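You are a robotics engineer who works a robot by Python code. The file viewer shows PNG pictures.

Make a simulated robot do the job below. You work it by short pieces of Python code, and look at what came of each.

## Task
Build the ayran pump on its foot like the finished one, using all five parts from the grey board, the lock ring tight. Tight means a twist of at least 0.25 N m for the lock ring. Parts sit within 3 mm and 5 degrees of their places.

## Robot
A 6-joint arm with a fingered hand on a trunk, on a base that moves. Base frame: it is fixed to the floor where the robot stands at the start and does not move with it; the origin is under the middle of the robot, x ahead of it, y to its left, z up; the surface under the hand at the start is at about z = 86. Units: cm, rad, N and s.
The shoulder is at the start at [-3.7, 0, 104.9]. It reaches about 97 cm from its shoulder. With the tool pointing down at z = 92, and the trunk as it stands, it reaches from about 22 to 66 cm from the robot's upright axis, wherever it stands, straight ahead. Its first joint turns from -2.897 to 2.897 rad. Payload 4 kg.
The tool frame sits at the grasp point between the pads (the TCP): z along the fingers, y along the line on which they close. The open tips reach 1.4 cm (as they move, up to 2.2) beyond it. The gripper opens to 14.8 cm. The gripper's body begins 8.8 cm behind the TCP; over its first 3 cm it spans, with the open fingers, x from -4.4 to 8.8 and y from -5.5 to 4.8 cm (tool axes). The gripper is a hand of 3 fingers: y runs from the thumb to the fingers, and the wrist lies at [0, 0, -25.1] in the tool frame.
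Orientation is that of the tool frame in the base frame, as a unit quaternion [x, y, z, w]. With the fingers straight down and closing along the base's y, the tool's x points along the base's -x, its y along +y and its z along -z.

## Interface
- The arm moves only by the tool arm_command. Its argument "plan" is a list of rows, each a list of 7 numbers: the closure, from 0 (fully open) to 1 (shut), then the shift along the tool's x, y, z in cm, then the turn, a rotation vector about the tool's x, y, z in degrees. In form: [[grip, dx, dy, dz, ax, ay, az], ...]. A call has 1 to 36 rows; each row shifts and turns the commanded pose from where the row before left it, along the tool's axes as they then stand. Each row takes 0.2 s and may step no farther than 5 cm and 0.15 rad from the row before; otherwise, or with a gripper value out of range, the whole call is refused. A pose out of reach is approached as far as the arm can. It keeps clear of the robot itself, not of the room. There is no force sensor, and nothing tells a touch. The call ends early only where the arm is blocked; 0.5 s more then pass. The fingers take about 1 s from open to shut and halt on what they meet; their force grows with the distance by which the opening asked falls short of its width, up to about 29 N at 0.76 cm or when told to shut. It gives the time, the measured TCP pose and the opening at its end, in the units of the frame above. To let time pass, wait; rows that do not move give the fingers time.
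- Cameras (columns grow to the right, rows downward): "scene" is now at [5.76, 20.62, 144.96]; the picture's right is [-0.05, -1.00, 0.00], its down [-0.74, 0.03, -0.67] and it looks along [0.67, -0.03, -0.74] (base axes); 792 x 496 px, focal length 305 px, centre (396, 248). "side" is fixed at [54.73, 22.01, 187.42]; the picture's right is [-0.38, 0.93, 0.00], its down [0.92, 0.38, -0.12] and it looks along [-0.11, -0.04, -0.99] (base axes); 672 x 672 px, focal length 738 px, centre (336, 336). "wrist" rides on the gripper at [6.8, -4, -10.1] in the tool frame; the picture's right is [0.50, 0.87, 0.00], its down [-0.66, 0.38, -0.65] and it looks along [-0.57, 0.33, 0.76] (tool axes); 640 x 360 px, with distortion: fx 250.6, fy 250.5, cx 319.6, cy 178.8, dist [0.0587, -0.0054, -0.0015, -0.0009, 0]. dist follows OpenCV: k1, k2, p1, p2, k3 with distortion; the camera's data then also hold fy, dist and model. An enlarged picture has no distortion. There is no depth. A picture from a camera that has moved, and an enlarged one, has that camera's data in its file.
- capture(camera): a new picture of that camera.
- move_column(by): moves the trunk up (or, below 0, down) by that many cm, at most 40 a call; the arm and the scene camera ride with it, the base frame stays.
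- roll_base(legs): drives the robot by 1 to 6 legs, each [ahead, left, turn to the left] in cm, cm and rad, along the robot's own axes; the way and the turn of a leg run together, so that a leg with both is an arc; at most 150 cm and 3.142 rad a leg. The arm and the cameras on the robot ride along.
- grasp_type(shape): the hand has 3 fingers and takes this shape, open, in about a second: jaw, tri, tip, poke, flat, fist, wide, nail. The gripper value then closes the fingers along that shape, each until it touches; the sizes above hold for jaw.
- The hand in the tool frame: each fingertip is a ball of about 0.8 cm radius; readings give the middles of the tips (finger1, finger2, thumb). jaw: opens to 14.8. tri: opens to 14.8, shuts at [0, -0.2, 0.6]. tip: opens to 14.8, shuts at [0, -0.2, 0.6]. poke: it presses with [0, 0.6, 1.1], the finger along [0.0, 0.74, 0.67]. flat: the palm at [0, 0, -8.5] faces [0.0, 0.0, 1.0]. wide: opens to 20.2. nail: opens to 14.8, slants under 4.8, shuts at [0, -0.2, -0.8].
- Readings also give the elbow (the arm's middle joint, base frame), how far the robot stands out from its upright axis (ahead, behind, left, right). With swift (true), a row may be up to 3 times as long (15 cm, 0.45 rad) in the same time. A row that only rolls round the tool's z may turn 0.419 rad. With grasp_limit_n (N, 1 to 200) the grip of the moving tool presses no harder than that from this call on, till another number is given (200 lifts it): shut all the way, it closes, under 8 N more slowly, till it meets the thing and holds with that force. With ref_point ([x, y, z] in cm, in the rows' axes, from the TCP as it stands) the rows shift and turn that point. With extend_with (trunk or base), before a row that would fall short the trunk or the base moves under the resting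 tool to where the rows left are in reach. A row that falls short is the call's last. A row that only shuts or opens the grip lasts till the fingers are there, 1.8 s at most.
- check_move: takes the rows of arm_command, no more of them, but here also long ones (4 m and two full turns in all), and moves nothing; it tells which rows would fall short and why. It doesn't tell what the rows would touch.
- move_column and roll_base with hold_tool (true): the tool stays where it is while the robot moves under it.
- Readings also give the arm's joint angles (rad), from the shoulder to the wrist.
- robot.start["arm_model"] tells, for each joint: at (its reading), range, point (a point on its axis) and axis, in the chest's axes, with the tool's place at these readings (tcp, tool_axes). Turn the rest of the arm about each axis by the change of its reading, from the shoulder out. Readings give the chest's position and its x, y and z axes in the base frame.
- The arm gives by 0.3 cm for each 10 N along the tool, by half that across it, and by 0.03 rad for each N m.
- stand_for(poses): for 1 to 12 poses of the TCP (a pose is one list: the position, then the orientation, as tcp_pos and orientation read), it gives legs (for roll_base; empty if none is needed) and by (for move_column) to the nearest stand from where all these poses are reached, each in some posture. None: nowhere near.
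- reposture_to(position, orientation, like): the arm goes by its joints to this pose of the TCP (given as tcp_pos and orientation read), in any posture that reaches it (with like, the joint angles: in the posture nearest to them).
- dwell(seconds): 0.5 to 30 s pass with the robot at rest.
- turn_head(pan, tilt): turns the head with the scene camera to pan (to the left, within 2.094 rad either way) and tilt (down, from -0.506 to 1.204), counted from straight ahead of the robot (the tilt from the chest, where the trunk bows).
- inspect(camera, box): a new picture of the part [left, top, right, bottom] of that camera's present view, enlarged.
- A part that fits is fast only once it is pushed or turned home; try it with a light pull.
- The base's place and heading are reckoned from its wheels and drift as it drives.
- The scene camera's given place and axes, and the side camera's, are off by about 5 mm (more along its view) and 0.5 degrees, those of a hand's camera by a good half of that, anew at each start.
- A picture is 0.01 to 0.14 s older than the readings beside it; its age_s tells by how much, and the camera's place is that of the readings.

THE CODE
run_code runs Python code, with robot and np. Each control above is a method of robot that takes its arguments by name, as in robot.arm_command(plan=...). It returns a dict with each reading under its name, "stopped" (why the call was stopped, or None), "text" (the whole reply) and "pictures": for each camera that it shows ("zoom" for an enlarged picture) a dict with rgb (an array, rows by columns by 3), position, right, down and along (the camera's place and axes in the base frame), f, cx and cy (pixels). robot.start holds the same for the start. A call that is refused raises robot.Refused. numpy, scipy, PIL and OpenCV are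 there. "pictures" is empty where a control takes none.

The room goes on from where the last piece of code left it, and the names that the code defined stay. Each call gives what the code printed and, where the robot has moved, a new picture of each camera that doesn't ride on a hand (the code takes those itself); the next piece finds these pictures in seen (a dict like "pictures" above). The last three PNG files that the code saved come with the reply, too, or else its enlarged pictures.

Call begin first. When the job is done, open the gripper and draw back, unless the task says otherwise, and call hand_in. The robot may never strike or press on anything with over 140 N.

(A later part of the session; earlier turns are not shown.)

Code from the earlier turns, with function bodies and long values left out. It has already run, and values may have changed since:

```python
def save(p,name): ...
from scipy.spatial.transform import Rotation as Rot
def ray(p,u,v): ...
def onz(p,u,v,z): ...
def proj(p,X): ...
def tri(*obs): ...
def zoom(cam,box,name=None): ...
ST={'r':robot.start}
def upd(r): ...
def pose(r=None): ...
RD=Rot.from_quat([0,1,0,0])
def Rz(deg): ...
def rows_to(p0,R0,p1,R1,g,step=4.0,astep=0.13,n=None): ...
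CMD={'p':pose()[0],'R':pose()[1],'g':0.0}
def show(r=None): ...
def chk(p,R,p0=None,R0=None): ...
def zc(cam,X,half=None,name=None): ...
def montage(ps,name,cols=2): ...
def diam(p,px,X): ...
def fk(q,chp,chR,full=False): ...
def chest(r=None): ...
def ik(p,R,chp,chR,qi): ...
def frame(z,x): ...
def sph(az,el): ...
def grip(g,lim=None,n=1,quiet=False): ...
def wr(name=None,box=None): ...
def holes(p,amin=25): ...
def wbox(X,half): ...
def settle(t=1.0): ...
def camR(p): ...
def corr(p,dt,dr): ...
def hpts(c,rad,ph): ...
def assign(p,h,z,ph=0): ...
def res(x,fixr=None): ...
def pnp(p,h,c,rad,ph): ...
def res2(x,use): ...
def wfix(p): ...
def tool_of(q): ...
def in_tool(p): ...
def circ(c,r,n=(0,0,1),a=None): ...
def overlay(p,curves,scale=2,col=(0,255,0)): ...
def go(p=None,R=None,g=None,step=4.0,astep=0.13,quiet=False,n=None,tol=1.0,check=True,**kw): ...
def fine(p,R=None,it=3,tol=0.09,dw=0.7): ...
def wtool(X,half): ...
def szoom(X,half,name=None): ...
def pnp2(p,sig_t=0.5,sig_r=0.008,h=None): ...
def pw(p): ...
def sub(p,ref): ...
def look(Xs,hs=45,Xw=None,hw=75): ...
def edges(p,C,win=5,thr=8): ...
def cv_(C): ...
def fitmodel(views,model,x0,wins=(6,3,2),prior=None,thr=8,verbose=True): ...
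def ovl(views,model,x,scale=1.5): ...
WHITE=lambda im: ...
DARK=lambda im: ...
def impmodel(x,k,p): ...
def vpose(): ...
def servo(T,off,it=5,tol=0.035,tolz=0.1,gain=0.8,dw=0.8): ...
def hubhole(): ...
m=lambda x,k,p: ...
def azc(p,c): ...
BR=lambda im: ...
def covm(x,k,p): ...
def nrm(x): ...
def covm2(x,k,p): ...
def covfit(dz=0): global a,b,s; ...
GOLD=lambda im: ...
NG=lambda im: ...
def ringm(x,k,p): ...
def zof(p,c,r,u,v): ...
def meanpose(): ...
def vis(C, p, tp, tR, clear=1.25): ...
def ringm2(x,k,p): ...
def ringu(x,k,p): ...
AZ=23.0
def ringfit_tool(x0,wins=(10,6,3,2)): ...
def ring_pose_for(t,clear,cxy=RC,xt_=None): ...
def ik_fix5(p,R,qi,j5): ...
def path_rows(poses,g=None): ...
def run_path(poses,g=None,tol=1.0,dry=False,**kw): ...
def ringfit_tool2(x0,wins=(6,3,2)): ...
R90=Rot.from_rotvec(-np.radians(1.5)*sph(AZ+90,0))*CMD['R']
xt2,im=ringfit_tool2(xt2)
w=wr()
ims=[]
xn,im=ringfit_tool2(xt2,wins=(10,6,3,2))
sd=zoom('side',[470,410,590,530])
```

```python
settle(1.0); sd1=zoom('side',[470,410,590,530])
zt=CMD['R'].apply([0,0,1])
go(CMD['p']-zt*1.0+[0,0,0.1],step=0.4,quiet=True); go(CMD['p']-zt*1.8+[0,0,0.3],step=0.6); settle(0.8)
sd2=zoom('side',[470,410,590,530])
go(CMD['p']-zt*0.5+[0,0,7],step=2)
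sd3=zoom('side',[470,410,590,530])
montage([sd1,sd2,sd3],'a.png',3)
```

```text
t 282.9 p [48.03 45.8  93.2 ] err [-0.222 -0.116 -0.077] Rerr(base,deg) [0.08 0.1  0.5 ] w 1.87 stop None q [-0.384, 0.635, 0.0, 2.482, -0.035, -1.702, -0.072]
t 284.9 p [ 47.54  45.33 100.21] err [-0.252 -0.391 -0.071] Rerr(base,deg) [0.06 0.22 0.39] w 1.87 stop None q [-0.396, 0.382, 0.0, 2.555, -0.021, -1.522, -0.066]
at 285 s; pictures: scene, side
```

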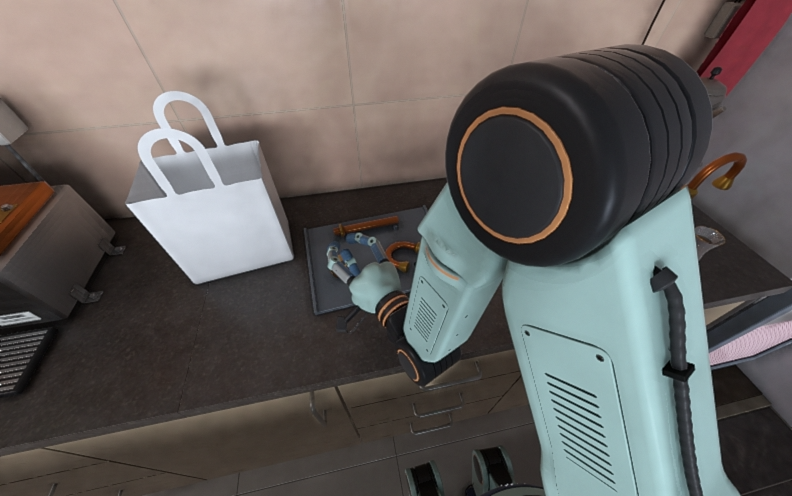

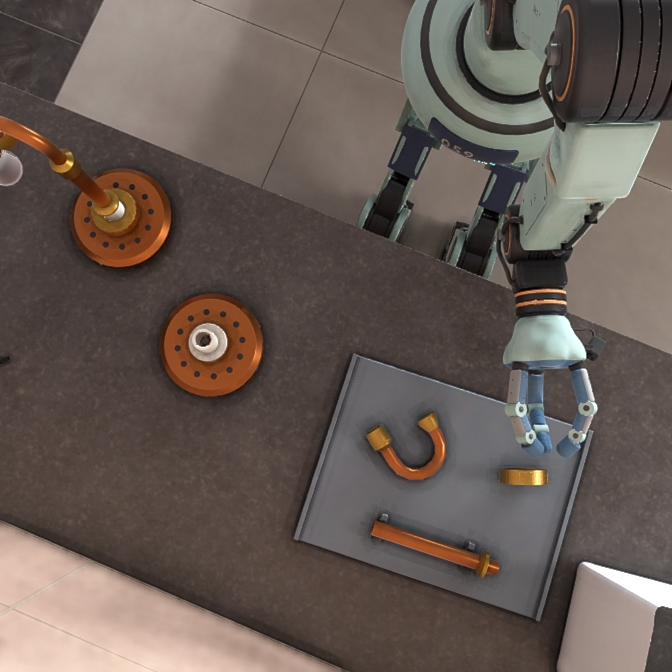

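```python
def jposes(q1,n=None,q0_=None):
    qa=np.array(ST['r']['joint angles'] if q0_ is None else q0_,float); q1=np.array(q1,float)
    if n is None:
        ps=[fk(qa+(q1-qa)*t,*chest()) for t in np.linspace(0,1,41)]
        da=max((a[1].inv()*b[1]).magnitude() for a,b in zip(ps,ps[1:]))*40; dp=max(np.linalg.norm(a[0]-b[0]) for a,b in zip(ps,ps[1:]))*40
        n=int(np.ceil(max(da/0.11,dp/3.3,1)))
    return [fk(qa+(q1-qa)*t,*chest()) for t in np.arange(1,n+1)/n]
def jgo(p1,R1,qg,g=None,dry=False):
    q1,e=ik(np.array(p1,float),R1,*chest(),qg); assert e<1e-3,(q1,e)
    P=jposes(q1); print(q1,len(P),'zmin',min(p[2] for p,_ in P).round(1),'mid',P[len(P)//2][0])
    for i in range(0,len(P),30):
        run_path(P[i:i+30],g=g,dry=dry)
        if dry: break
jgo([49,46,101],Rz(AZ-90)*RD,[-.4,.4,0,1.4,-.08,1.2,0])
go([48,45,98],Rz(-7)*RD,g=0.3); settle()
sd=zoom('side',[470,410,590,530])
RV=[wfix(wr(box=wbox([51.6,46.6,90],110)))]
go([47,48,98],Rz(-50)*RD,quiet=True); settle(); RV.append(wfix(wr(box=wbox([51.6,46.6,90],110))))
go([51,43,98],Rz(40)*RD,quiet=True); settle(); RV.append(wfix(wr(box=wbox([51.6,46.6,90],110))))
montage(RV+[sd3],'a.png')
```

```text
[-0.444  0.332  0.     1.477 -0.083  1.171  0.063] 15 zmin 91.5 mid [55.595 50.528 91.489]
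t 288.5 p [ 48.89  45.75 101.04] err [-0.11 -0.25  0.04] Rerr(base,deg) [ 0.1  -0.06  0.57] w 1.91 stop None q [-0.44, 0.325, 0.0, 1.482, -0.082, 1.171, 0.049]
t 290.8 p [47.71 44.62 97.87] err [-0.29 -0.38 -0.13] Rerr(base,deg) [0.   0.   0.46] w 10.18 stop None q [-0.426, 0.314, 0.0, 1.592, -0.084, 1.07, -1.002]
at 298 s; pictures: scene, side, a.png
```

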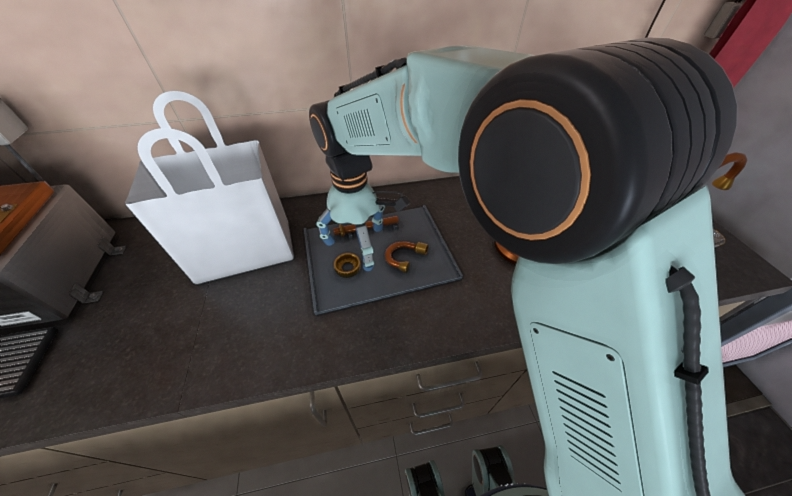

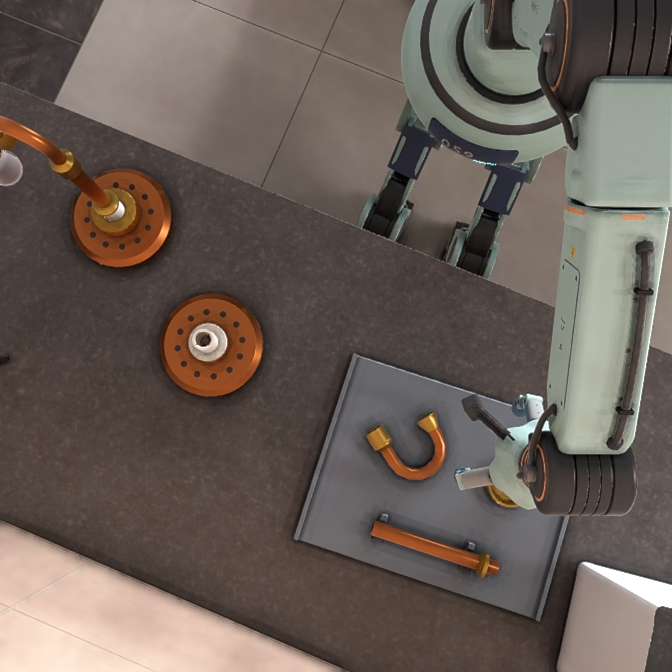

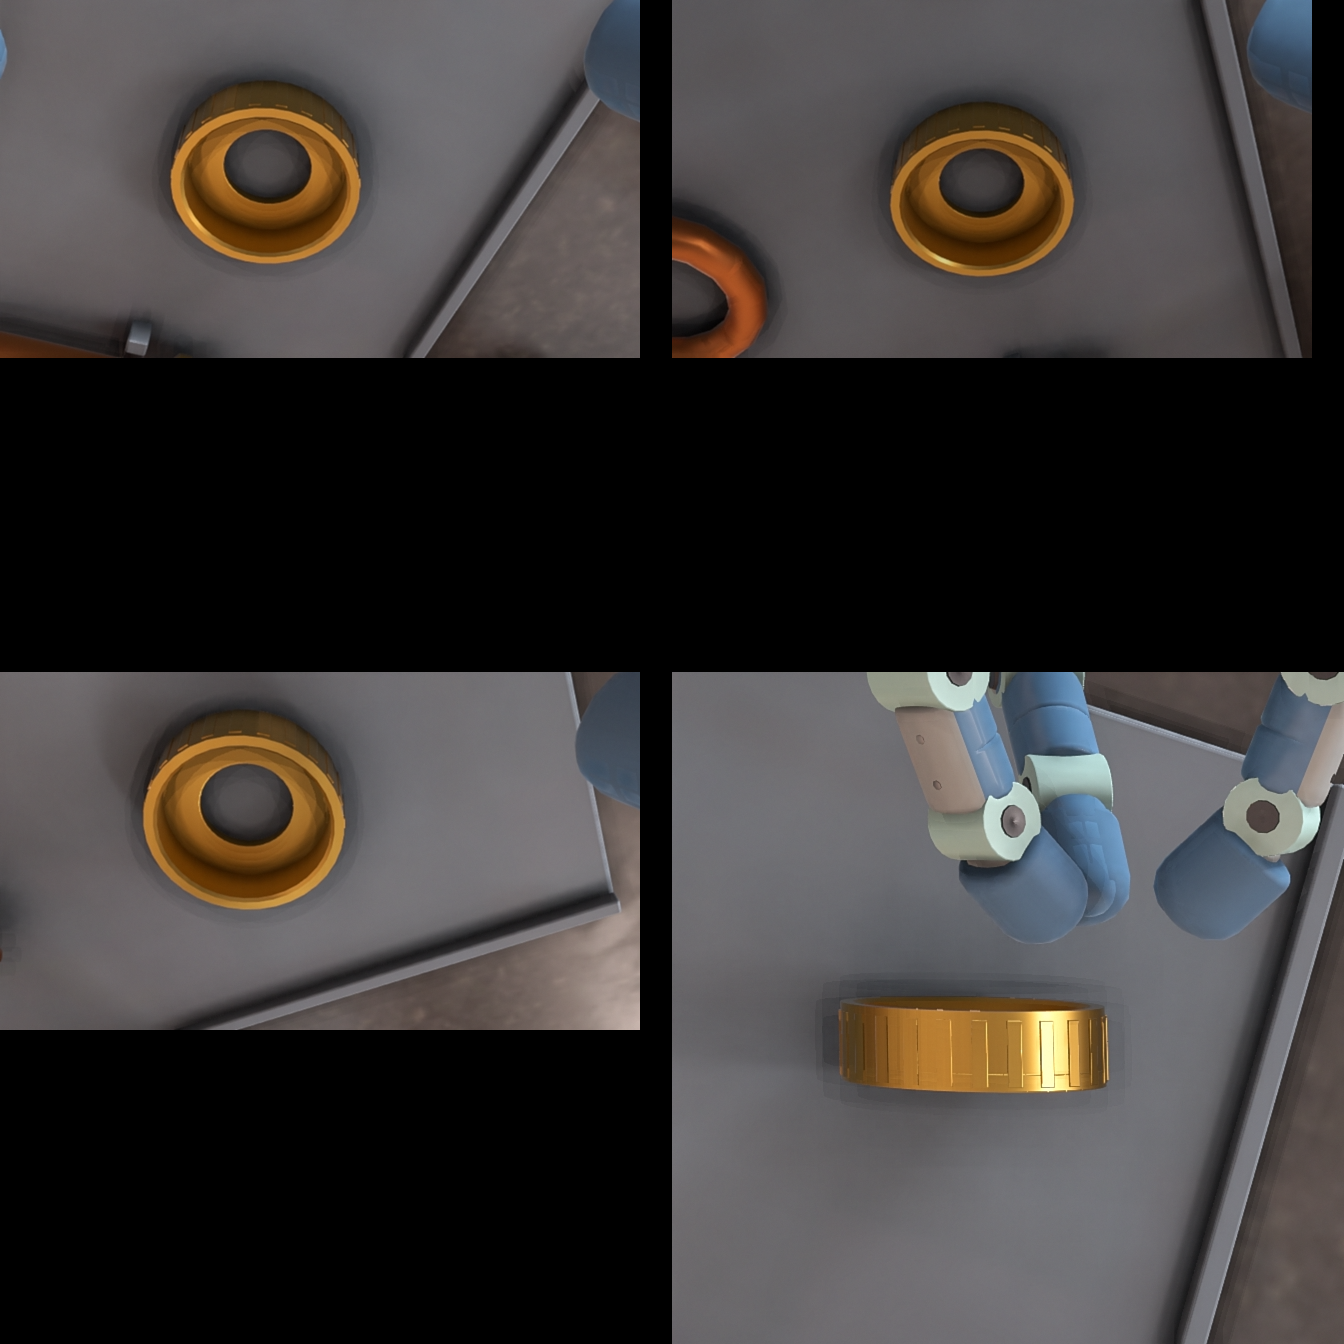

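```python
T,e=tri((RV[0],266,186),(RV[1],982-672,203),(RV[2],244,823-672)); print(T,e)
x=fitmodel(RV,ringu,np.r_[T[:2],89.2,np.zeros(9)],wins=(10,6,3,2),prior=lambda y:y[3:]/0.05*0.5,thr=3)
RC=x[:2].copy(); AZ=float(np.degrees(np.arctan2(RC[1]-24.7,RC[0]+1.1))); print(RC,AZ)
Rp=Rz(AZ-90)*RD
P=np.r_[RC+2.75*sph(AZ,0)[:2],92.0]
go([P[0],P[1],96],Rp,g=0.6,quiet=True)
go(P,g=0.82,step=1.0); settle(0.8)
e=P-meanpose(); print(e)
go(CMD['p']+e+[0,0,-1.6],step=0.8); settle(0.8); e=P+[0,0,-1.6]-meanpose(); print(e)
xt,im0=ringfit_tool([0,-2.75,1.25,0,0]); assert abs(xt[0])<0.4 and abs(xt[1]+2.75)<0.4
go(CMD['p']+e*0.7+[0,0,-1.35],step=0.5); settle(0.8); print(meanpose())
xt,im1=ringfit_tool([0,-2.75,-0.1,0,0])
grip(1.0,lim=25); settle(0.5); xt,im2=ringfit_tool(xt)
go(CMD['p']+[0,0,1.2],step=0.4); settle(2); xt,im3=ringfit_tool(xt)
montage([im0,im1,im2,im3],'a.png')
```

```text
[53.46  46.033 88.738] [0.05, 0.04, 0.06]
fit [53.399 46.02  89.17  -0.007 -0.046  0.006 -0.021  0.026 -0.062  0.034
  0.007  0.119] n [[90, 90], [90, 90], [90, 90]] med 0.22 inl 1.0
[53.399 46.02 ] 21.36495695619576
t 302.8 p [55.84 46.88 92.02] err [-0.12  -0.141  0.02 ] Rerr(base,deg) [ 0.03 -0.16  0.24] w 2.85 stop None q [-0.398, 0.592, 0.0, 1.285, -0.08, 1.1, 0.049]
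[ 0.127  0.109 -0.013]
t 304.6 p [55.9  46.9  90.39] err [-0.187 -0.231  0.003] Rerr(base,deg) [ 0.03 -0.16  0.24] w 2.6 stop None q [-0.396, 0.614, 0.0, 1.293, -0.082, 1.068, 0.049]
[ 0.096  0.052 -0.012]
fit [ 0.033 -2.585  1.264 -0.007  0.001] n [[74, 65]] med 0.24 inl 1.0
t 306.2 p [56.06 46.91 89.04] err [-0.094 -0.257  0.011] Rerr(base,deg) [-0.06 -0.09  0.24] w 2.59 stop None q [-0.394, 0.632, 0.0, 1.304, -0.082, 1.042, 0.049]
[55.944 46.874 89.032]
fit [ 0.052 -2.616 -0.082 -0.007  0.   ] n [[66, 58]] med 0.24 inl 1.0
g 1.0 w 0.46 [[0.64, 0.54, 0.47], [-0.56, 0.58, 0.25], [0.0, -0.71, 0.55]] None
fit [-0.102 -2.885 -0.069  0.009 -0.012] n [[46, 68]] med 0.15 inl 0.99
t 310.2 p [56.04 46.9  90.23] err [-0.114 -0.267  0.001] Rerr(base,deg) [ 0.06 -0.32  0.24] w 0.42 stop None q [-0.396, 0.616, 0.0, 1.295, -0.082, 1.063, 0.049]
fit [-0.012 -3.028 -0.109  0.018 -0.029] n [[55, 68]] med 0.24 inl 1.0
at 312 s; pictures: scene, side, a.png
```

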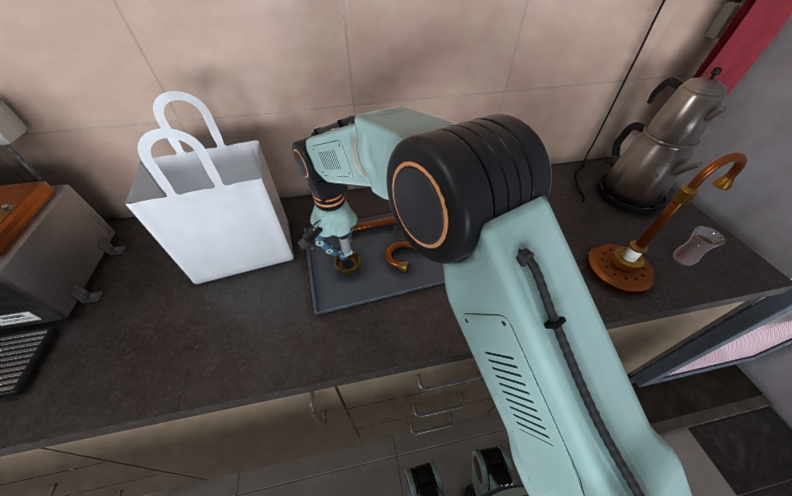

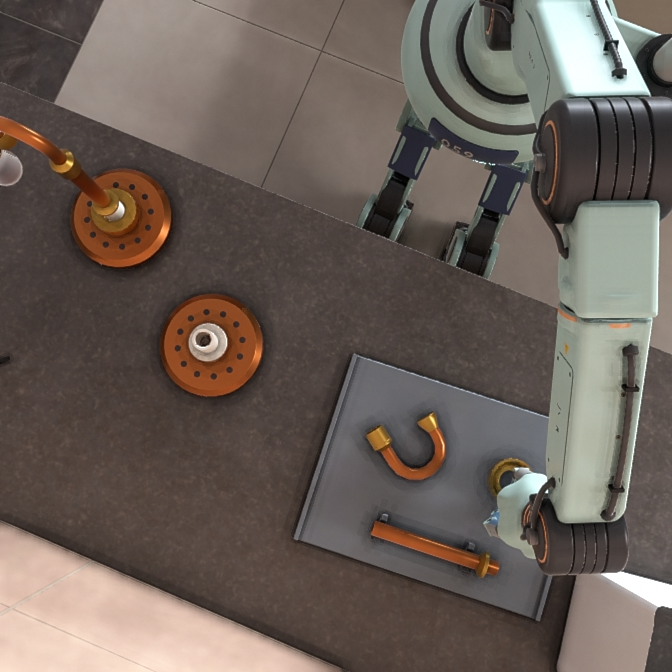

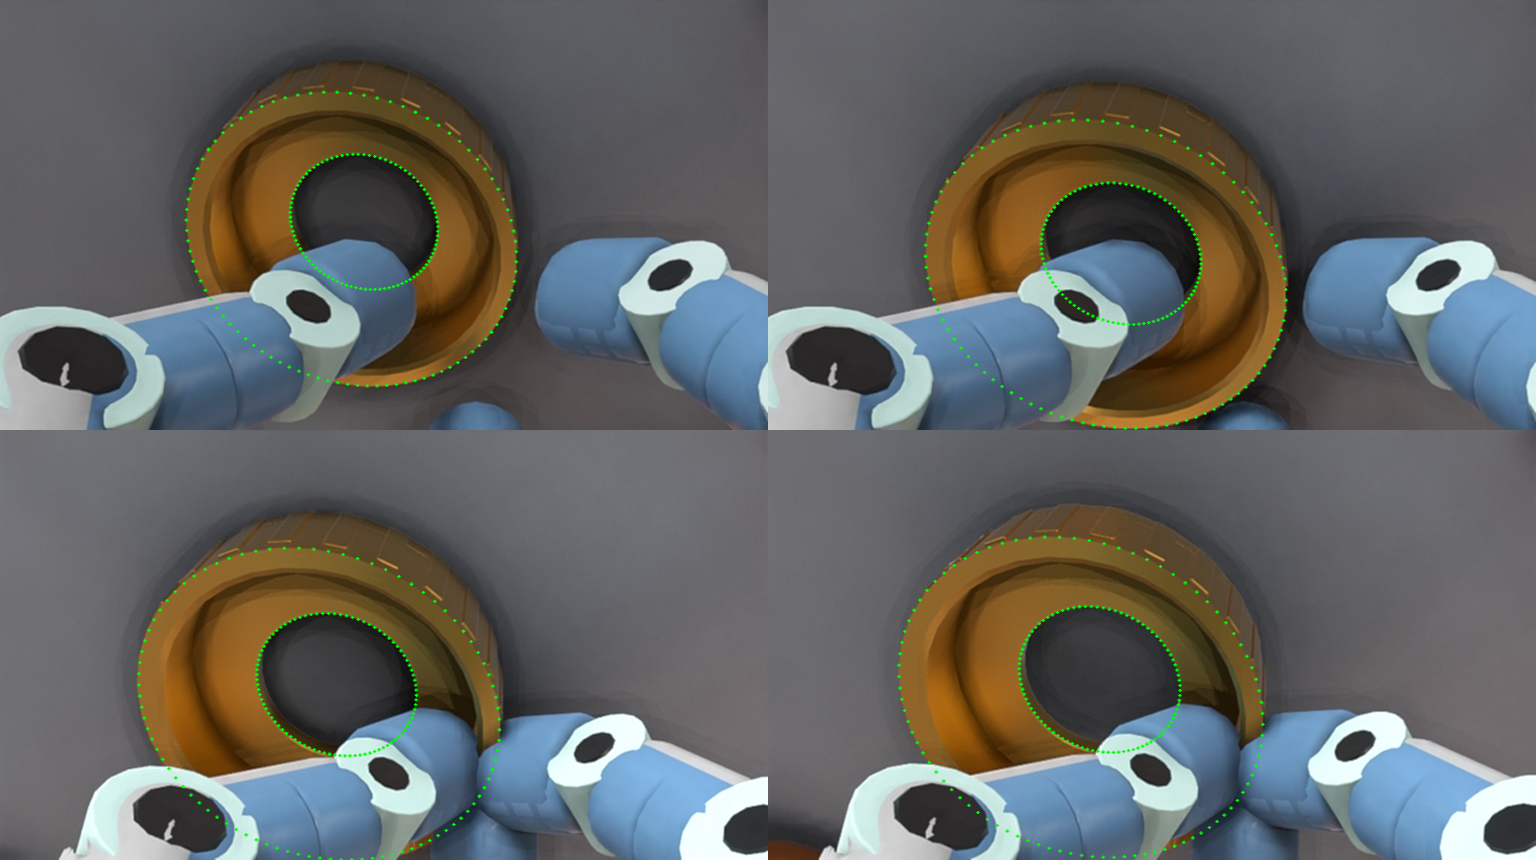

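```python
qi=ST['r']['joint angles']; PATH=[]
for t in np.r_[np.arange(4,89,4),89.5]:
    p,R=ring_pose_for(t,1.5,cxy=RC+np.array([-0.8,0.1])*t/90,xt_=xt); j5=np.interp(t,[0,30,50,88],[-0.082,-0.04,-0.04,-0.02])
    qi,R2=ik_fix5(p,R,qi,j5); PATH.append((p,R2))
run_path(PATH); settle(0.8)
xt2,im=ringfit_tool2(xt); assert np.linalg.norm(xt2[:3]-xt[:3])<0.4
dz=93.25-meanpose()[2]; print(dz)
go(CMD['p']+[0,0,dz],step=0.4); settle(0.7); ims=[im]
for i in range(4):
    go(CMD['p']+[0,0,-0.15],step=0.2,quiet=True); settle(0.7)
    xn,im=ringfit_tool2(xt2); ims.append(im); print(CMD['p'][2],meanpose())
    if xn[1]-xt2[1]>0.02: break
montage(ims[-2:],'a.png',2)
```

```text
t 317.4 p [51.78 45.67 94.88] err [-0.13  -0.208 -0.045] Rerr(base,deg) [-0.19 -0.1   0.15] w 0.51 stop None q [-0.363, 0.583, 0.0, 2.4, -0.031, -1.571, -0.068]
fit [-0.066 -3.11  -0.158  0.01  -0.007] n [[54, 40, 24, 30]] med 0.39 inl 0.95
-1.5666004270612888
t 319.5 p [51.9  45.53 93.36] err [-0.01  -0.348  0.002] Rerr(base,deg) [-0.25 -0.05  0.19] w 0.55 stop None q [-0.356, 0.632, 0.0, 2.384, -0.038, -1.602, -0.068]
fit [-0.056 -3.093 -0.198  0.007 -0.009] n [[53, 39, 24, 30]] med 0.42 inl 0.86
93.20798069093821 [51.697 45.697 93.126]
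fit [-0.053 -3.089 -0.208  0.006 -0.01 ] n [[54, 39, 24, 30]] med 0.31 inl 0.82
93.05798069093821 [51.692 45.594 93.057]
at 323 s; pictures: scene, side, a.png
```

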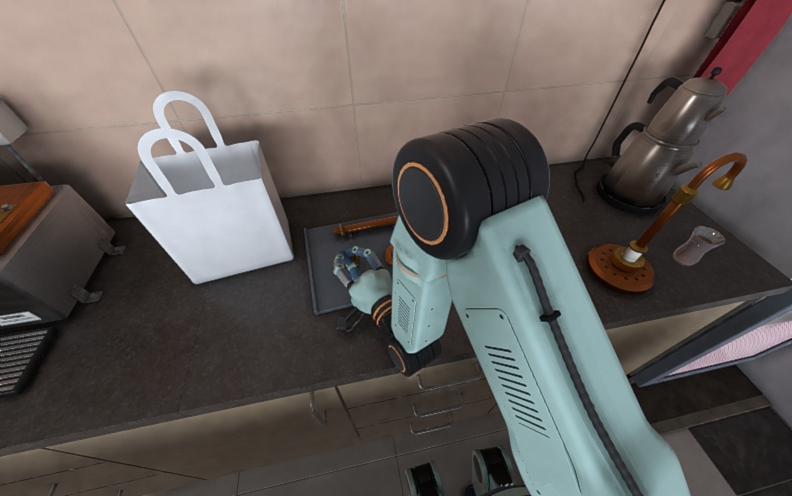

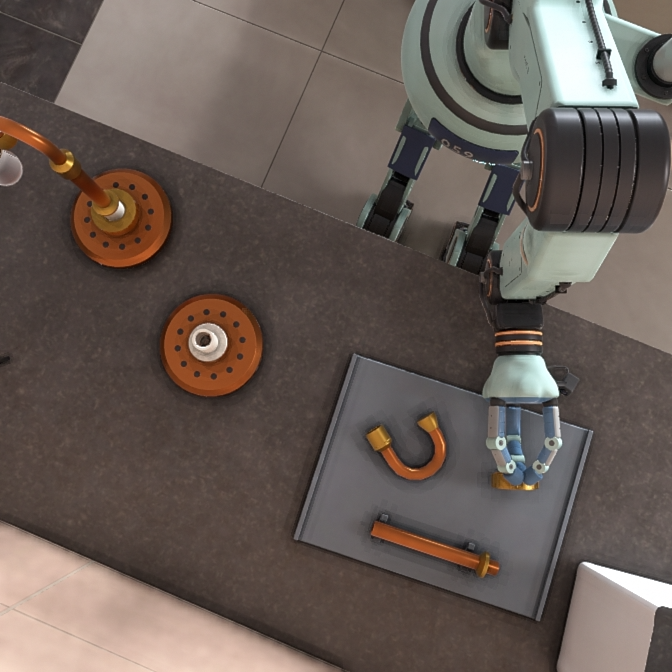

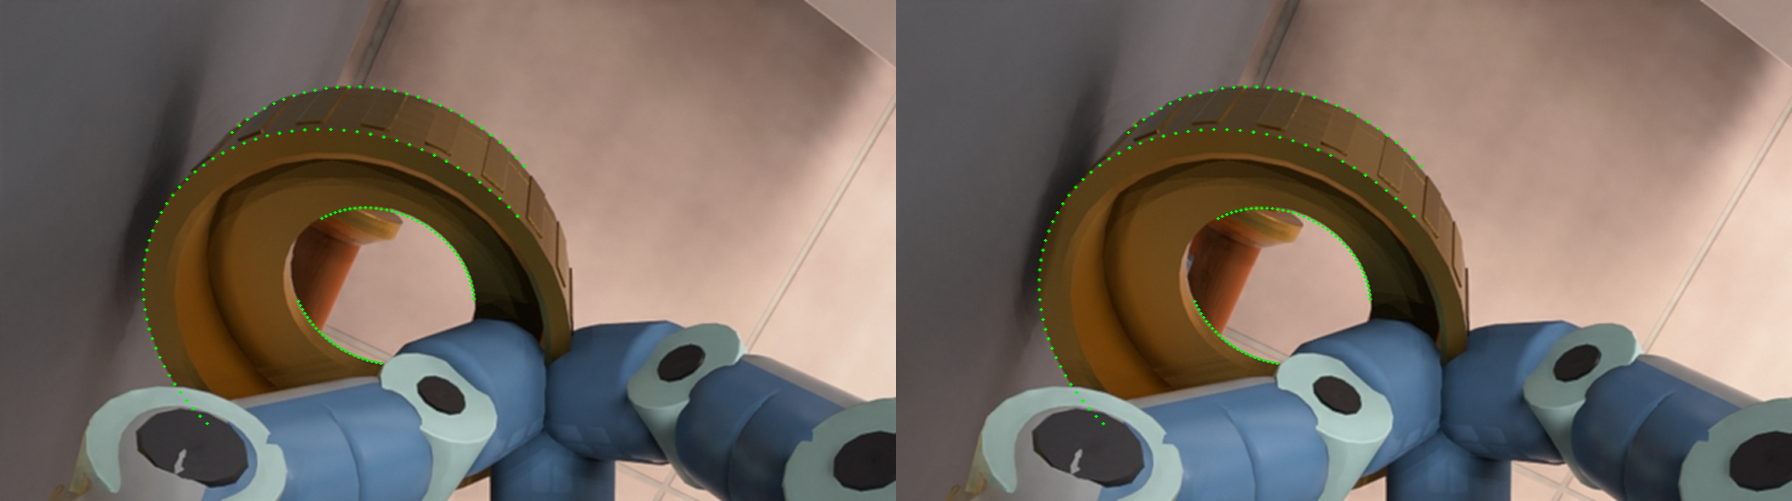

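```python
go(CMD['p']+[0,0,-0.13],quiet=True); settle(0.5)
grip(1.0,lim=3); settle(0.6)
grip(0.92); grip(0.87); settle(1.5)
sd1=zoom('side',[460,415,580,535])
zt=CMD['R'].apply([0,0,1])
go(CMD['p']-zt*1.0+[0,0,0.1],step=0.4,quiet=True); go(CMD['p']-zt*1.8+[0,0,0.3],step=0.6); settle(0.8)
go(CMD['p']-zt*0.3+[0,0,10],step=2)
sd3=zoom('side',[460,415,580,535])
montage([sd1,sd3],'a.png',2)
def pitch_path(p0,p1,Rv,az,ts,j5s):
    # Rv: the tool-down orientation; ts: pitch angles from vertical
    qi=ST['r']['joint angles']; out=[];qs=[]
    for i,t in enumerate(ts):
        f=(i+1)/len(ts); R=Rot.from_rotvec(-np.radians(t)*sph(az+90,0))*Rv; p=np.array(p0)*(1-f)+np.array(p1)*f
        qi,R2=ik_fix5(p,R,qi,np.interp(t,*j5s)); out.append((p,R2)); qs.append(qi)
    print('q range',np.min(qs,0),np.max(qs,0),'last rot dev',np.degrees((R2*R.inv()).as_rotvec()))
    return out
PATH=pitch_path(CMD['p'],CMD['p']+[1,0.4,0],Rp,AZ,np.linspace(84,0,18),([0,30,50,88],[-0.078,-0.04,-0.04,-0.02]))
run_path(PATH,dry=True)
```

```text
g 1.0 w 0.55 [[0.66, 0.33, 0.4], [-0.64, 0.34, 0.47], [0.0, -1.01, 0.64]] None
g 0.92 w 1.01 [[1.05, 0.65, 0.52], [-1.02, 0.53, 0.46], [-0.02, -1.34, 0.71]] None
g 0.87 w 1.88 [[1.29, 0.81, 0.64], [-1.56, 0.76, 0.66], [0.01, -1.81, 0.59]] None
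t 330.6 p [49.23 44.48 93.41] err [-0.081 -0.357  0.059] Rerr(base,deg) [-0.25 -0.05  0.19] w 1.99 stop None q [-0.354, 0.63, 0.0, 2.466, -0.04, -1.682, -0.072]
t 333.1 p [ 48.92  44.52 103.44] err [-0.112 -0.206  0.087] Rerr(base,deg) [-0.25 -0.05  0.19] w 1.99 stop None q [-0.379, 0.272, 0.0, 2.539, -0.017, -1.398, -0.066]
q range [-0.424 -0.041  0.     1.408 -0.078 -1.22  -0.059] [-0.38   0.33   0.     2.528 -0.022  1.241  0.064] last rot dev [-0.012 -0.006 -0.   ]
18 every row is in reach
fingertips at the last pose, as now bent (base frame): [[50.1, 46.6, 102.7], [51.3, 43.8, 102.7], [48.3, 44.2, 102.7]]
at 333 s; pictures: scene, side, a.png
```

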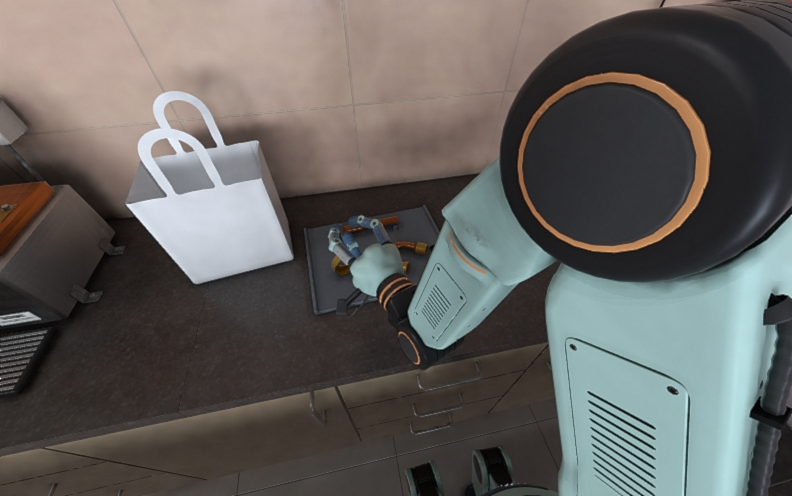

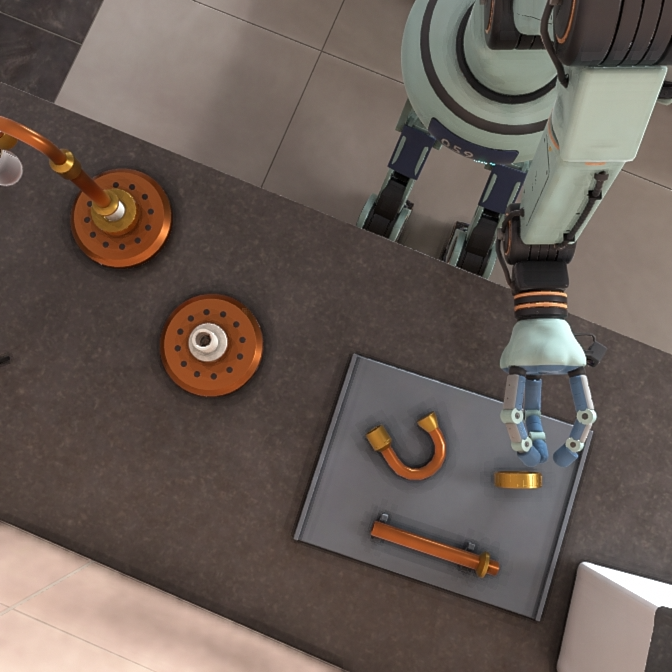

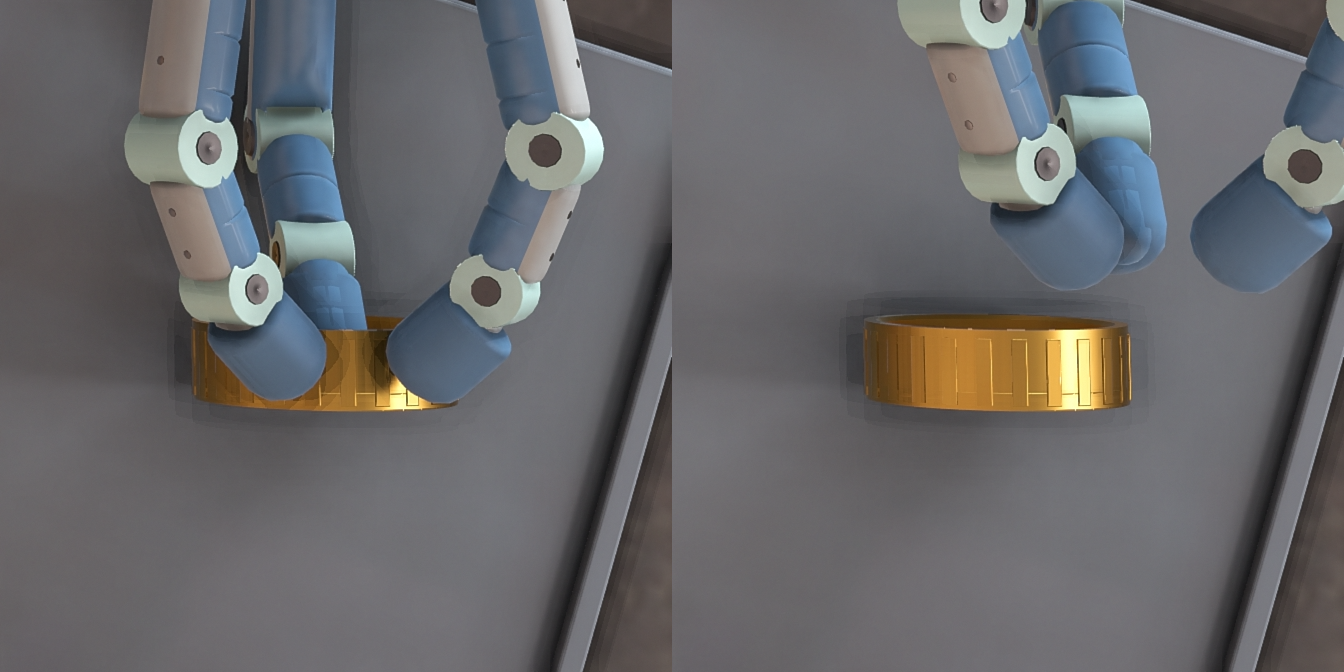

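```python
run_path(PATH)
Cs=onz(sd3,998-672,363,90.6); print('side',Cs)
Cg=Cs+[0.1,-0.2,-0.2]
go([50,45,100],Rz(-8)*RD,g=0.3); settle()
RV=[wfix(wr(box=wbox(Cg,100)))]
go([49,48,99],Rz(-50)*RD,quiet=True); settle(); RV.append(wfix(wr(box=wbox(Cg,100))))
go([51,43,99],Rz(30)*RD,quiet=True); settle(); RV.append(wfix(wr(box=wbox(Cg,100))))
def standm(x,k,p):
    n=-sph(x[3],0); c=x[:3]
    return [circ(c+n*0.87,2.965,n),circ(c-n*0.52,1.448,n)]
montage(ovl(RV,standm,[*Cg,22.5],1.3),'a.png')
```

```text
t 337.4 p [ 49.98  44.93 103.38] err [-0.052 -0.196  0.027] Rerr(base,deg) [-0.09 -0.34  0.08] w 1.99 stop None q [-0.421, 0.321, 0.0, 1.417, -0.082, 1.236, 0.061]
side [52.477 46.5   90.6  ]
t 339.7 p [49.86 44.82 99.98] err [-0.14 -0.18 -0.02] Rerr(base,deg) [ 0.33 -0.14  0.55] w 10.04 stop None q [-0.41, 0.344, 0.0, 1.482, -0.075, 1.15, -1.011]
at 347 s; pictures: scene, side, a.png
```

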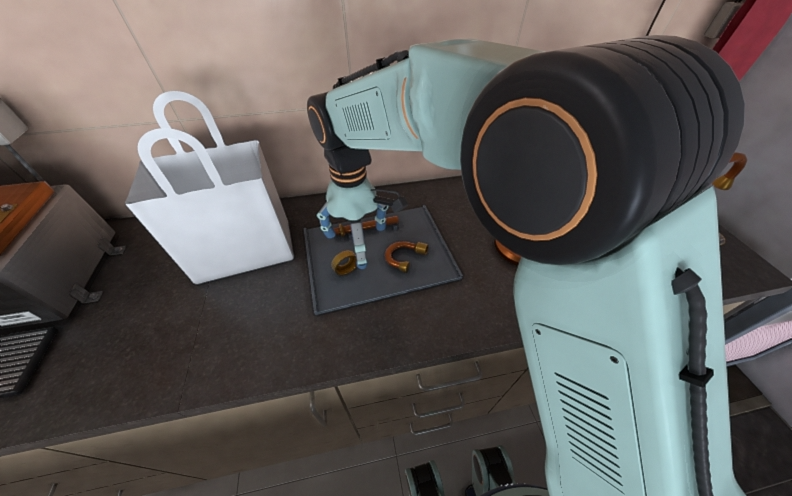

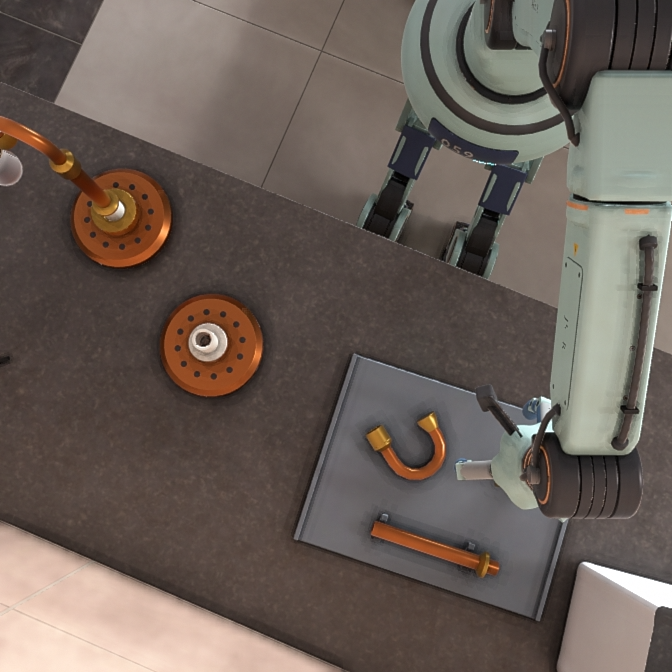

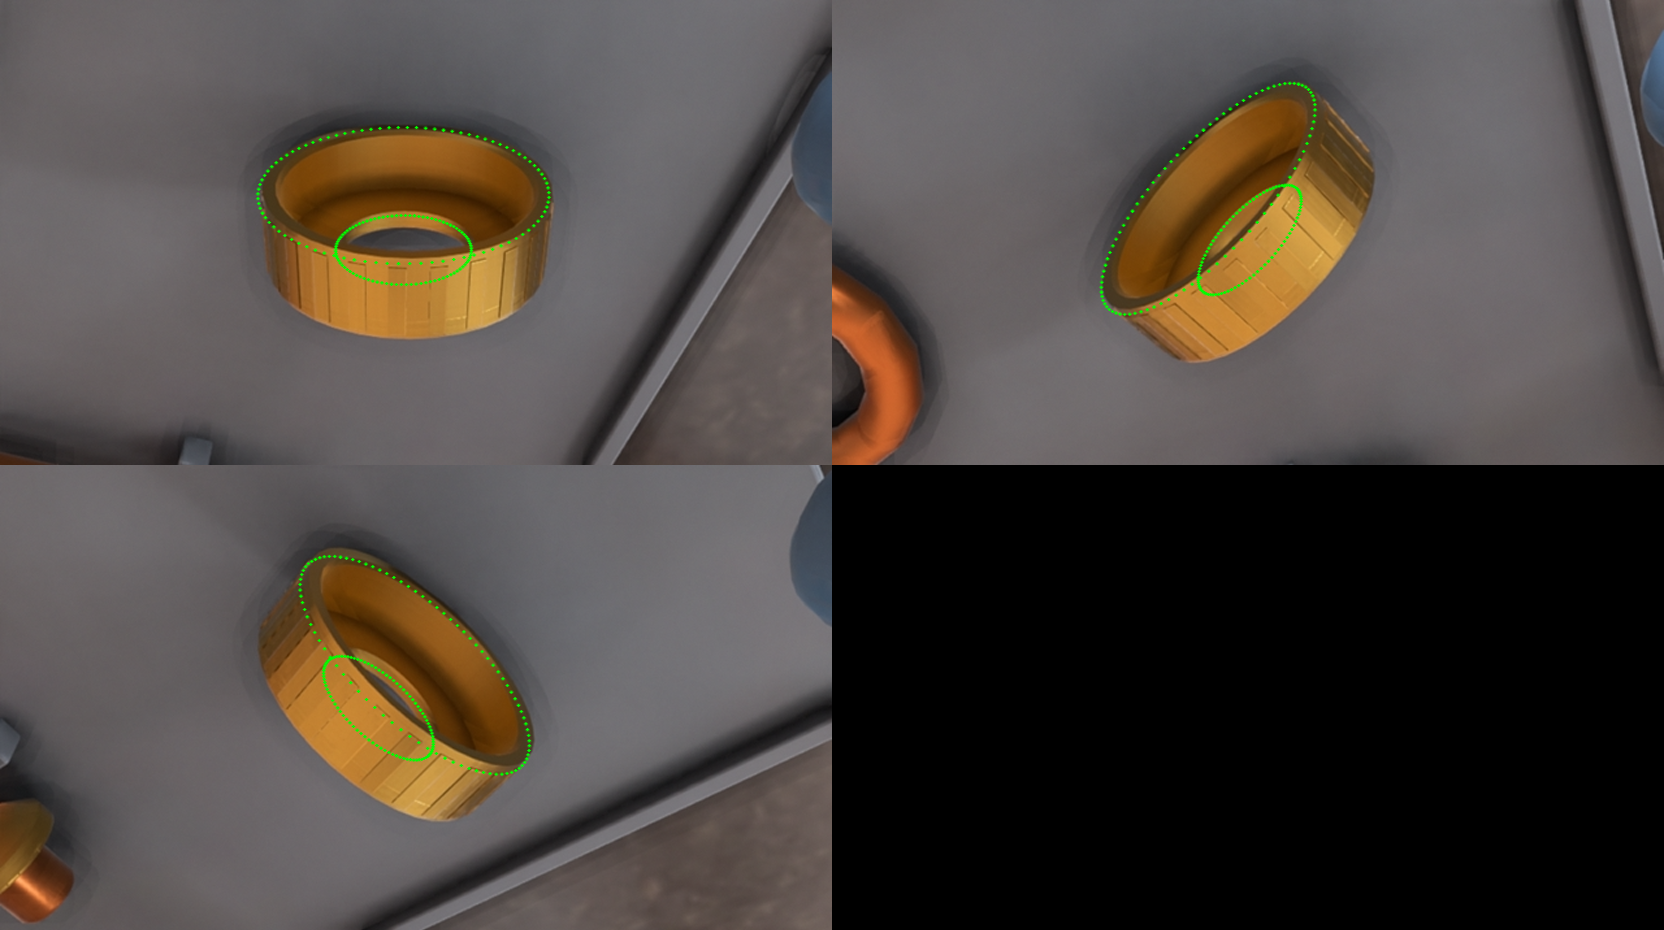

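```python
Cg=np.array([52.55,46.35,90.4]); u=sph(22.5,0)
P=Cg-3.35*u; P[2]=99
go(P+[0.15,0.2,0],Rz(-7.5)*RD,quiet=True); settle(0.6)
tips=pose()[0]+pose()[1].apply(ST['r']['fingertips']); print(tips, [((t-Cg)@u).round(2) for t in tips],[((t-Cg)@sph(112.5,0)).round(2) for t in tips])
go(CMD['p']+[0,0,93.15-99],step=1.2); settle(0.5)
w1=wr()
go(CMD['p']-u*3.5,step=0.25); settle(1.5)
w2=wr()
go(CMD['p']+[0,0,4],step=2); settle(0.5)
w3=wr()
montage([w1,w2,w3],'a.png')
```

```text
[[44.685 48.488 98.254]
 [55.059 47.315 98.356]
 [48.695 39.019 98.39 ]] [np.float64(-6.45), np.float64(2.69), np.float64(-6.37)] [np.float64(4.99), np.float64(-0.07), np.float64(-5.3)]
t 350.3 p [49.63 45.04 93.09] err [ 0.025 -0.228 -0.06 ] Rerr(base,deg) [-0.12 -0.11  0.28] w 10.04 stop None q [-0.412, 0.415, 0.0, 1.576, -0.089, 0.986, -0.995]
t 353.9 p [46.27 43.58 93.04] err [-0.101 -0.349 -0.11 ] Rerr(base,deg) [-0.13 -0.22  0.28] w 10.03 stop None q [-0.412, 0.328, 0.0, 1.724, -0.093, 0.923, -0.988]
t 356.2 p [46.28 43.95 97.21] err [-0.091  0.021  0.06 ] Rerr(base,deg) [-0.13 -0.22  0.28] w 10.03 stop None q [-0.422, 0.281, 0.0, 1.674, -0.089, 1.023, -0.988]
at 357 s; pictures: scene, side, a.png
```

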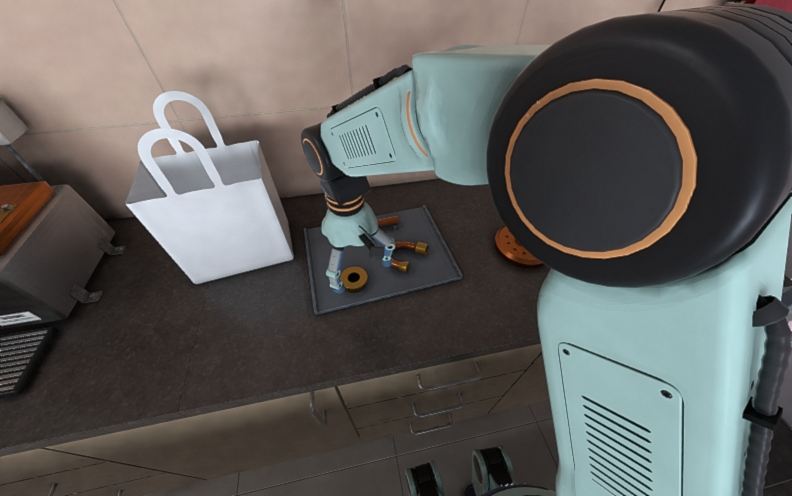

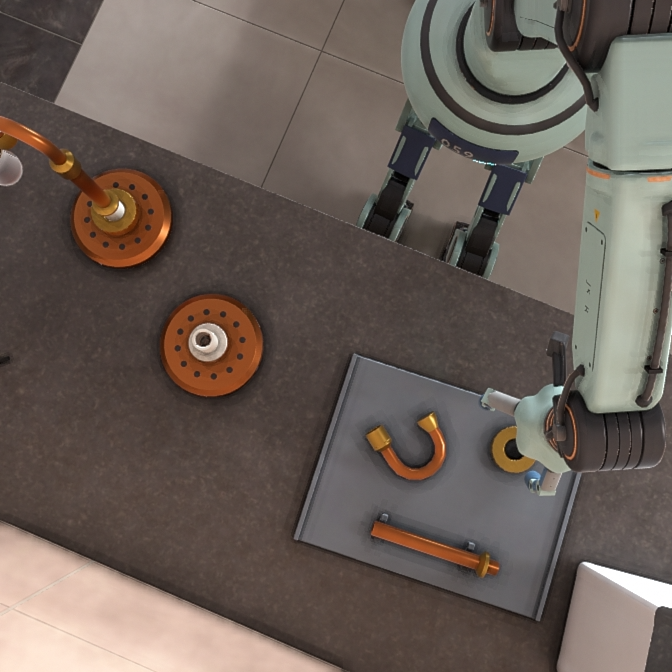

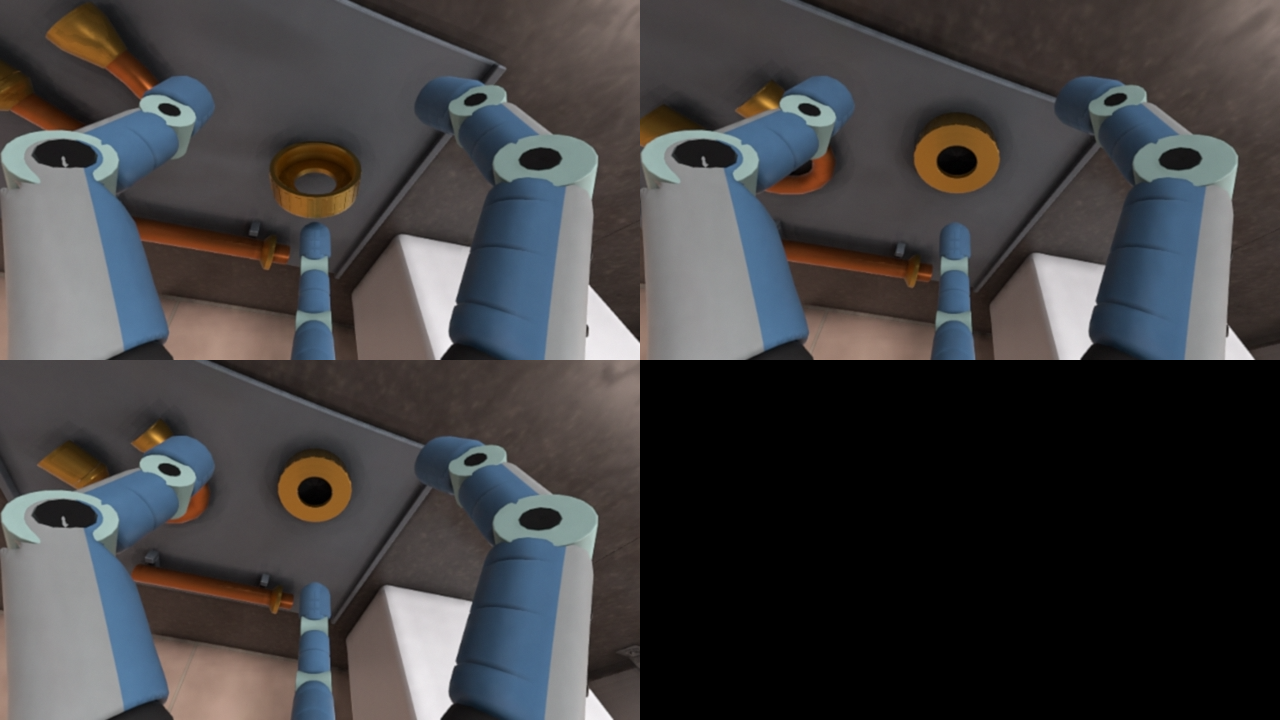

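```python
def ringtop_tool(x0,wins=(10,6,3,2),box=(170,50,460,213),verbose=True):
    p=in_tool(zoom('wrist',box))
    def m(x,k,p):
        n=np.array([x[3],x[4],-1.]);n/=np.linalg.norm(n)
        return [(circ(x[:3],2.965,n),GOLD),(circ(x[:3],1.448,n),NG)]
    x=fitmodel([p],m,x0,wins=wins,thr=5,prior=lambda y:y[3:5]/0.3,verbose=verbose)
    return x,ovl([p],m,x,1.2)[0]
p=wfix(wr(box=wbox([48.8,44.8,89],100)))
w3=wfix(w3); c0=onz(w3,314,491-360,89.15); print(c0)
x=fitmodel([p],lambda x,k,p:[(circ([x[0],x[1],89.15],2.965),GOLD),(circ([x[0],x[1],89.15],1.448),NG)],c0[:2],wins=(12,6,3)); RC=x.copy()
go([RC[0]+.1,RC[1]+.2,94],Rz(48)*RD,g=0.45,quiet=True); go(CMD['p']+[0,0,-2.5],step=1,quiet=True); settle(0.8)
tp,tR=pose(); xt,im0=ringtop_tool([*tR.inv().apply(np.r_[RC,89.15]-tp),0,0],wins=(14,8,4,2))
e=tR.apply(xt[:3]-[0,0.15,-0.28]); print(e)
go(CMD['p']+e,step=0.6); settle(0.8); xt,im1=ringtop_tool([0,0.15,-0.28,0,0])
grip(1.0,lim=20); settle(0.5); xt,im2=ringtop_tool(xt)
go(CMD['p']+[0,0,1.0],step=0.4); xt,im3=ringtop_tool(xt)
for i in range(3):
    settle(3); xt,im4=ringtop_tool(xt); print(ST['r']['width'],ST['r']['fingertips'])
montage([im1,im2,im3,im4],'a.png')
```

```text
[48.923 44.798 89.15 ]
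fit [49.046 44.918] n [[90, 90]] med 0.52 inl 0.86
fit [-0.029 -0.065  2.281 -0.001 -0.   ] n [[90, 90]] med 0.22 inl 0.98
[ 0.189 -0.129 -2.56 ]
t 362.0 p [49.28 44.7  89.05] err [-0.055 -0.289  0.11 ] Rerr(base,deg) [-0.16 -0.2   0.26] w 8.11 stop None q [-0.403, 0.459, 0.0, 1.632, -0.096, 0.888, -1.96]
fit [-0.069  0.25  -0.088  0.    -0.002] n [[90, 90]] med 0.27 inl 0.99
g 1.0 w 5.31 [[3.04, 1.79, 0.61], [-3.21, 1.78, 0.46], [0.07, -3.15, 0.49]] None
fit [-0.098  0.328 -0.152  0.001  0.007] n [[75, 89]] med 0.26 inl 1.0
t 366.0 p [49.21 44.73 89.94] err [-0.125 -0.259  0.   ] Rerr(base,deg) [-0.16 -0.2   0.26] w 5.31 stop None q [-0.403, 0.443, 0.0, 1.625, -0.094, 0.909, -1.962]
fit [-0.088  0.338 -0.155 -0.001  0.008] n [[75, 76]] med 0.26 inl 0.96
fit [-0.097  0.392 -0.159 -0.002  0.015] n [[75, 78]] med 0.26 inl 0.98
5.34 [[2.99, 1.87, 0.57], [-3.13, 1.88, 0.54], [0.08, -3.07, 0.58]]
fit [-0.086  0.402 -0.156 -0.     0.014] n [[76, 77]] med 0.28 inl 0.98
5.32 [[2.99, 1.87, 0.57], [-3.13, 1.88, 0.54], [0.08, -3.07, 0.58]]
fit [-0.089  0.413 -0.15   0.001  0.015] n [[76, 78]] med 0.26 inl 0.99
5.32 [[2.99, 1.87, 0.57], [-3.13, 1.88, 0.54], [0.08, -3.07, 0.58]]
at 375 s; pictures: scene, side, a.png
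```

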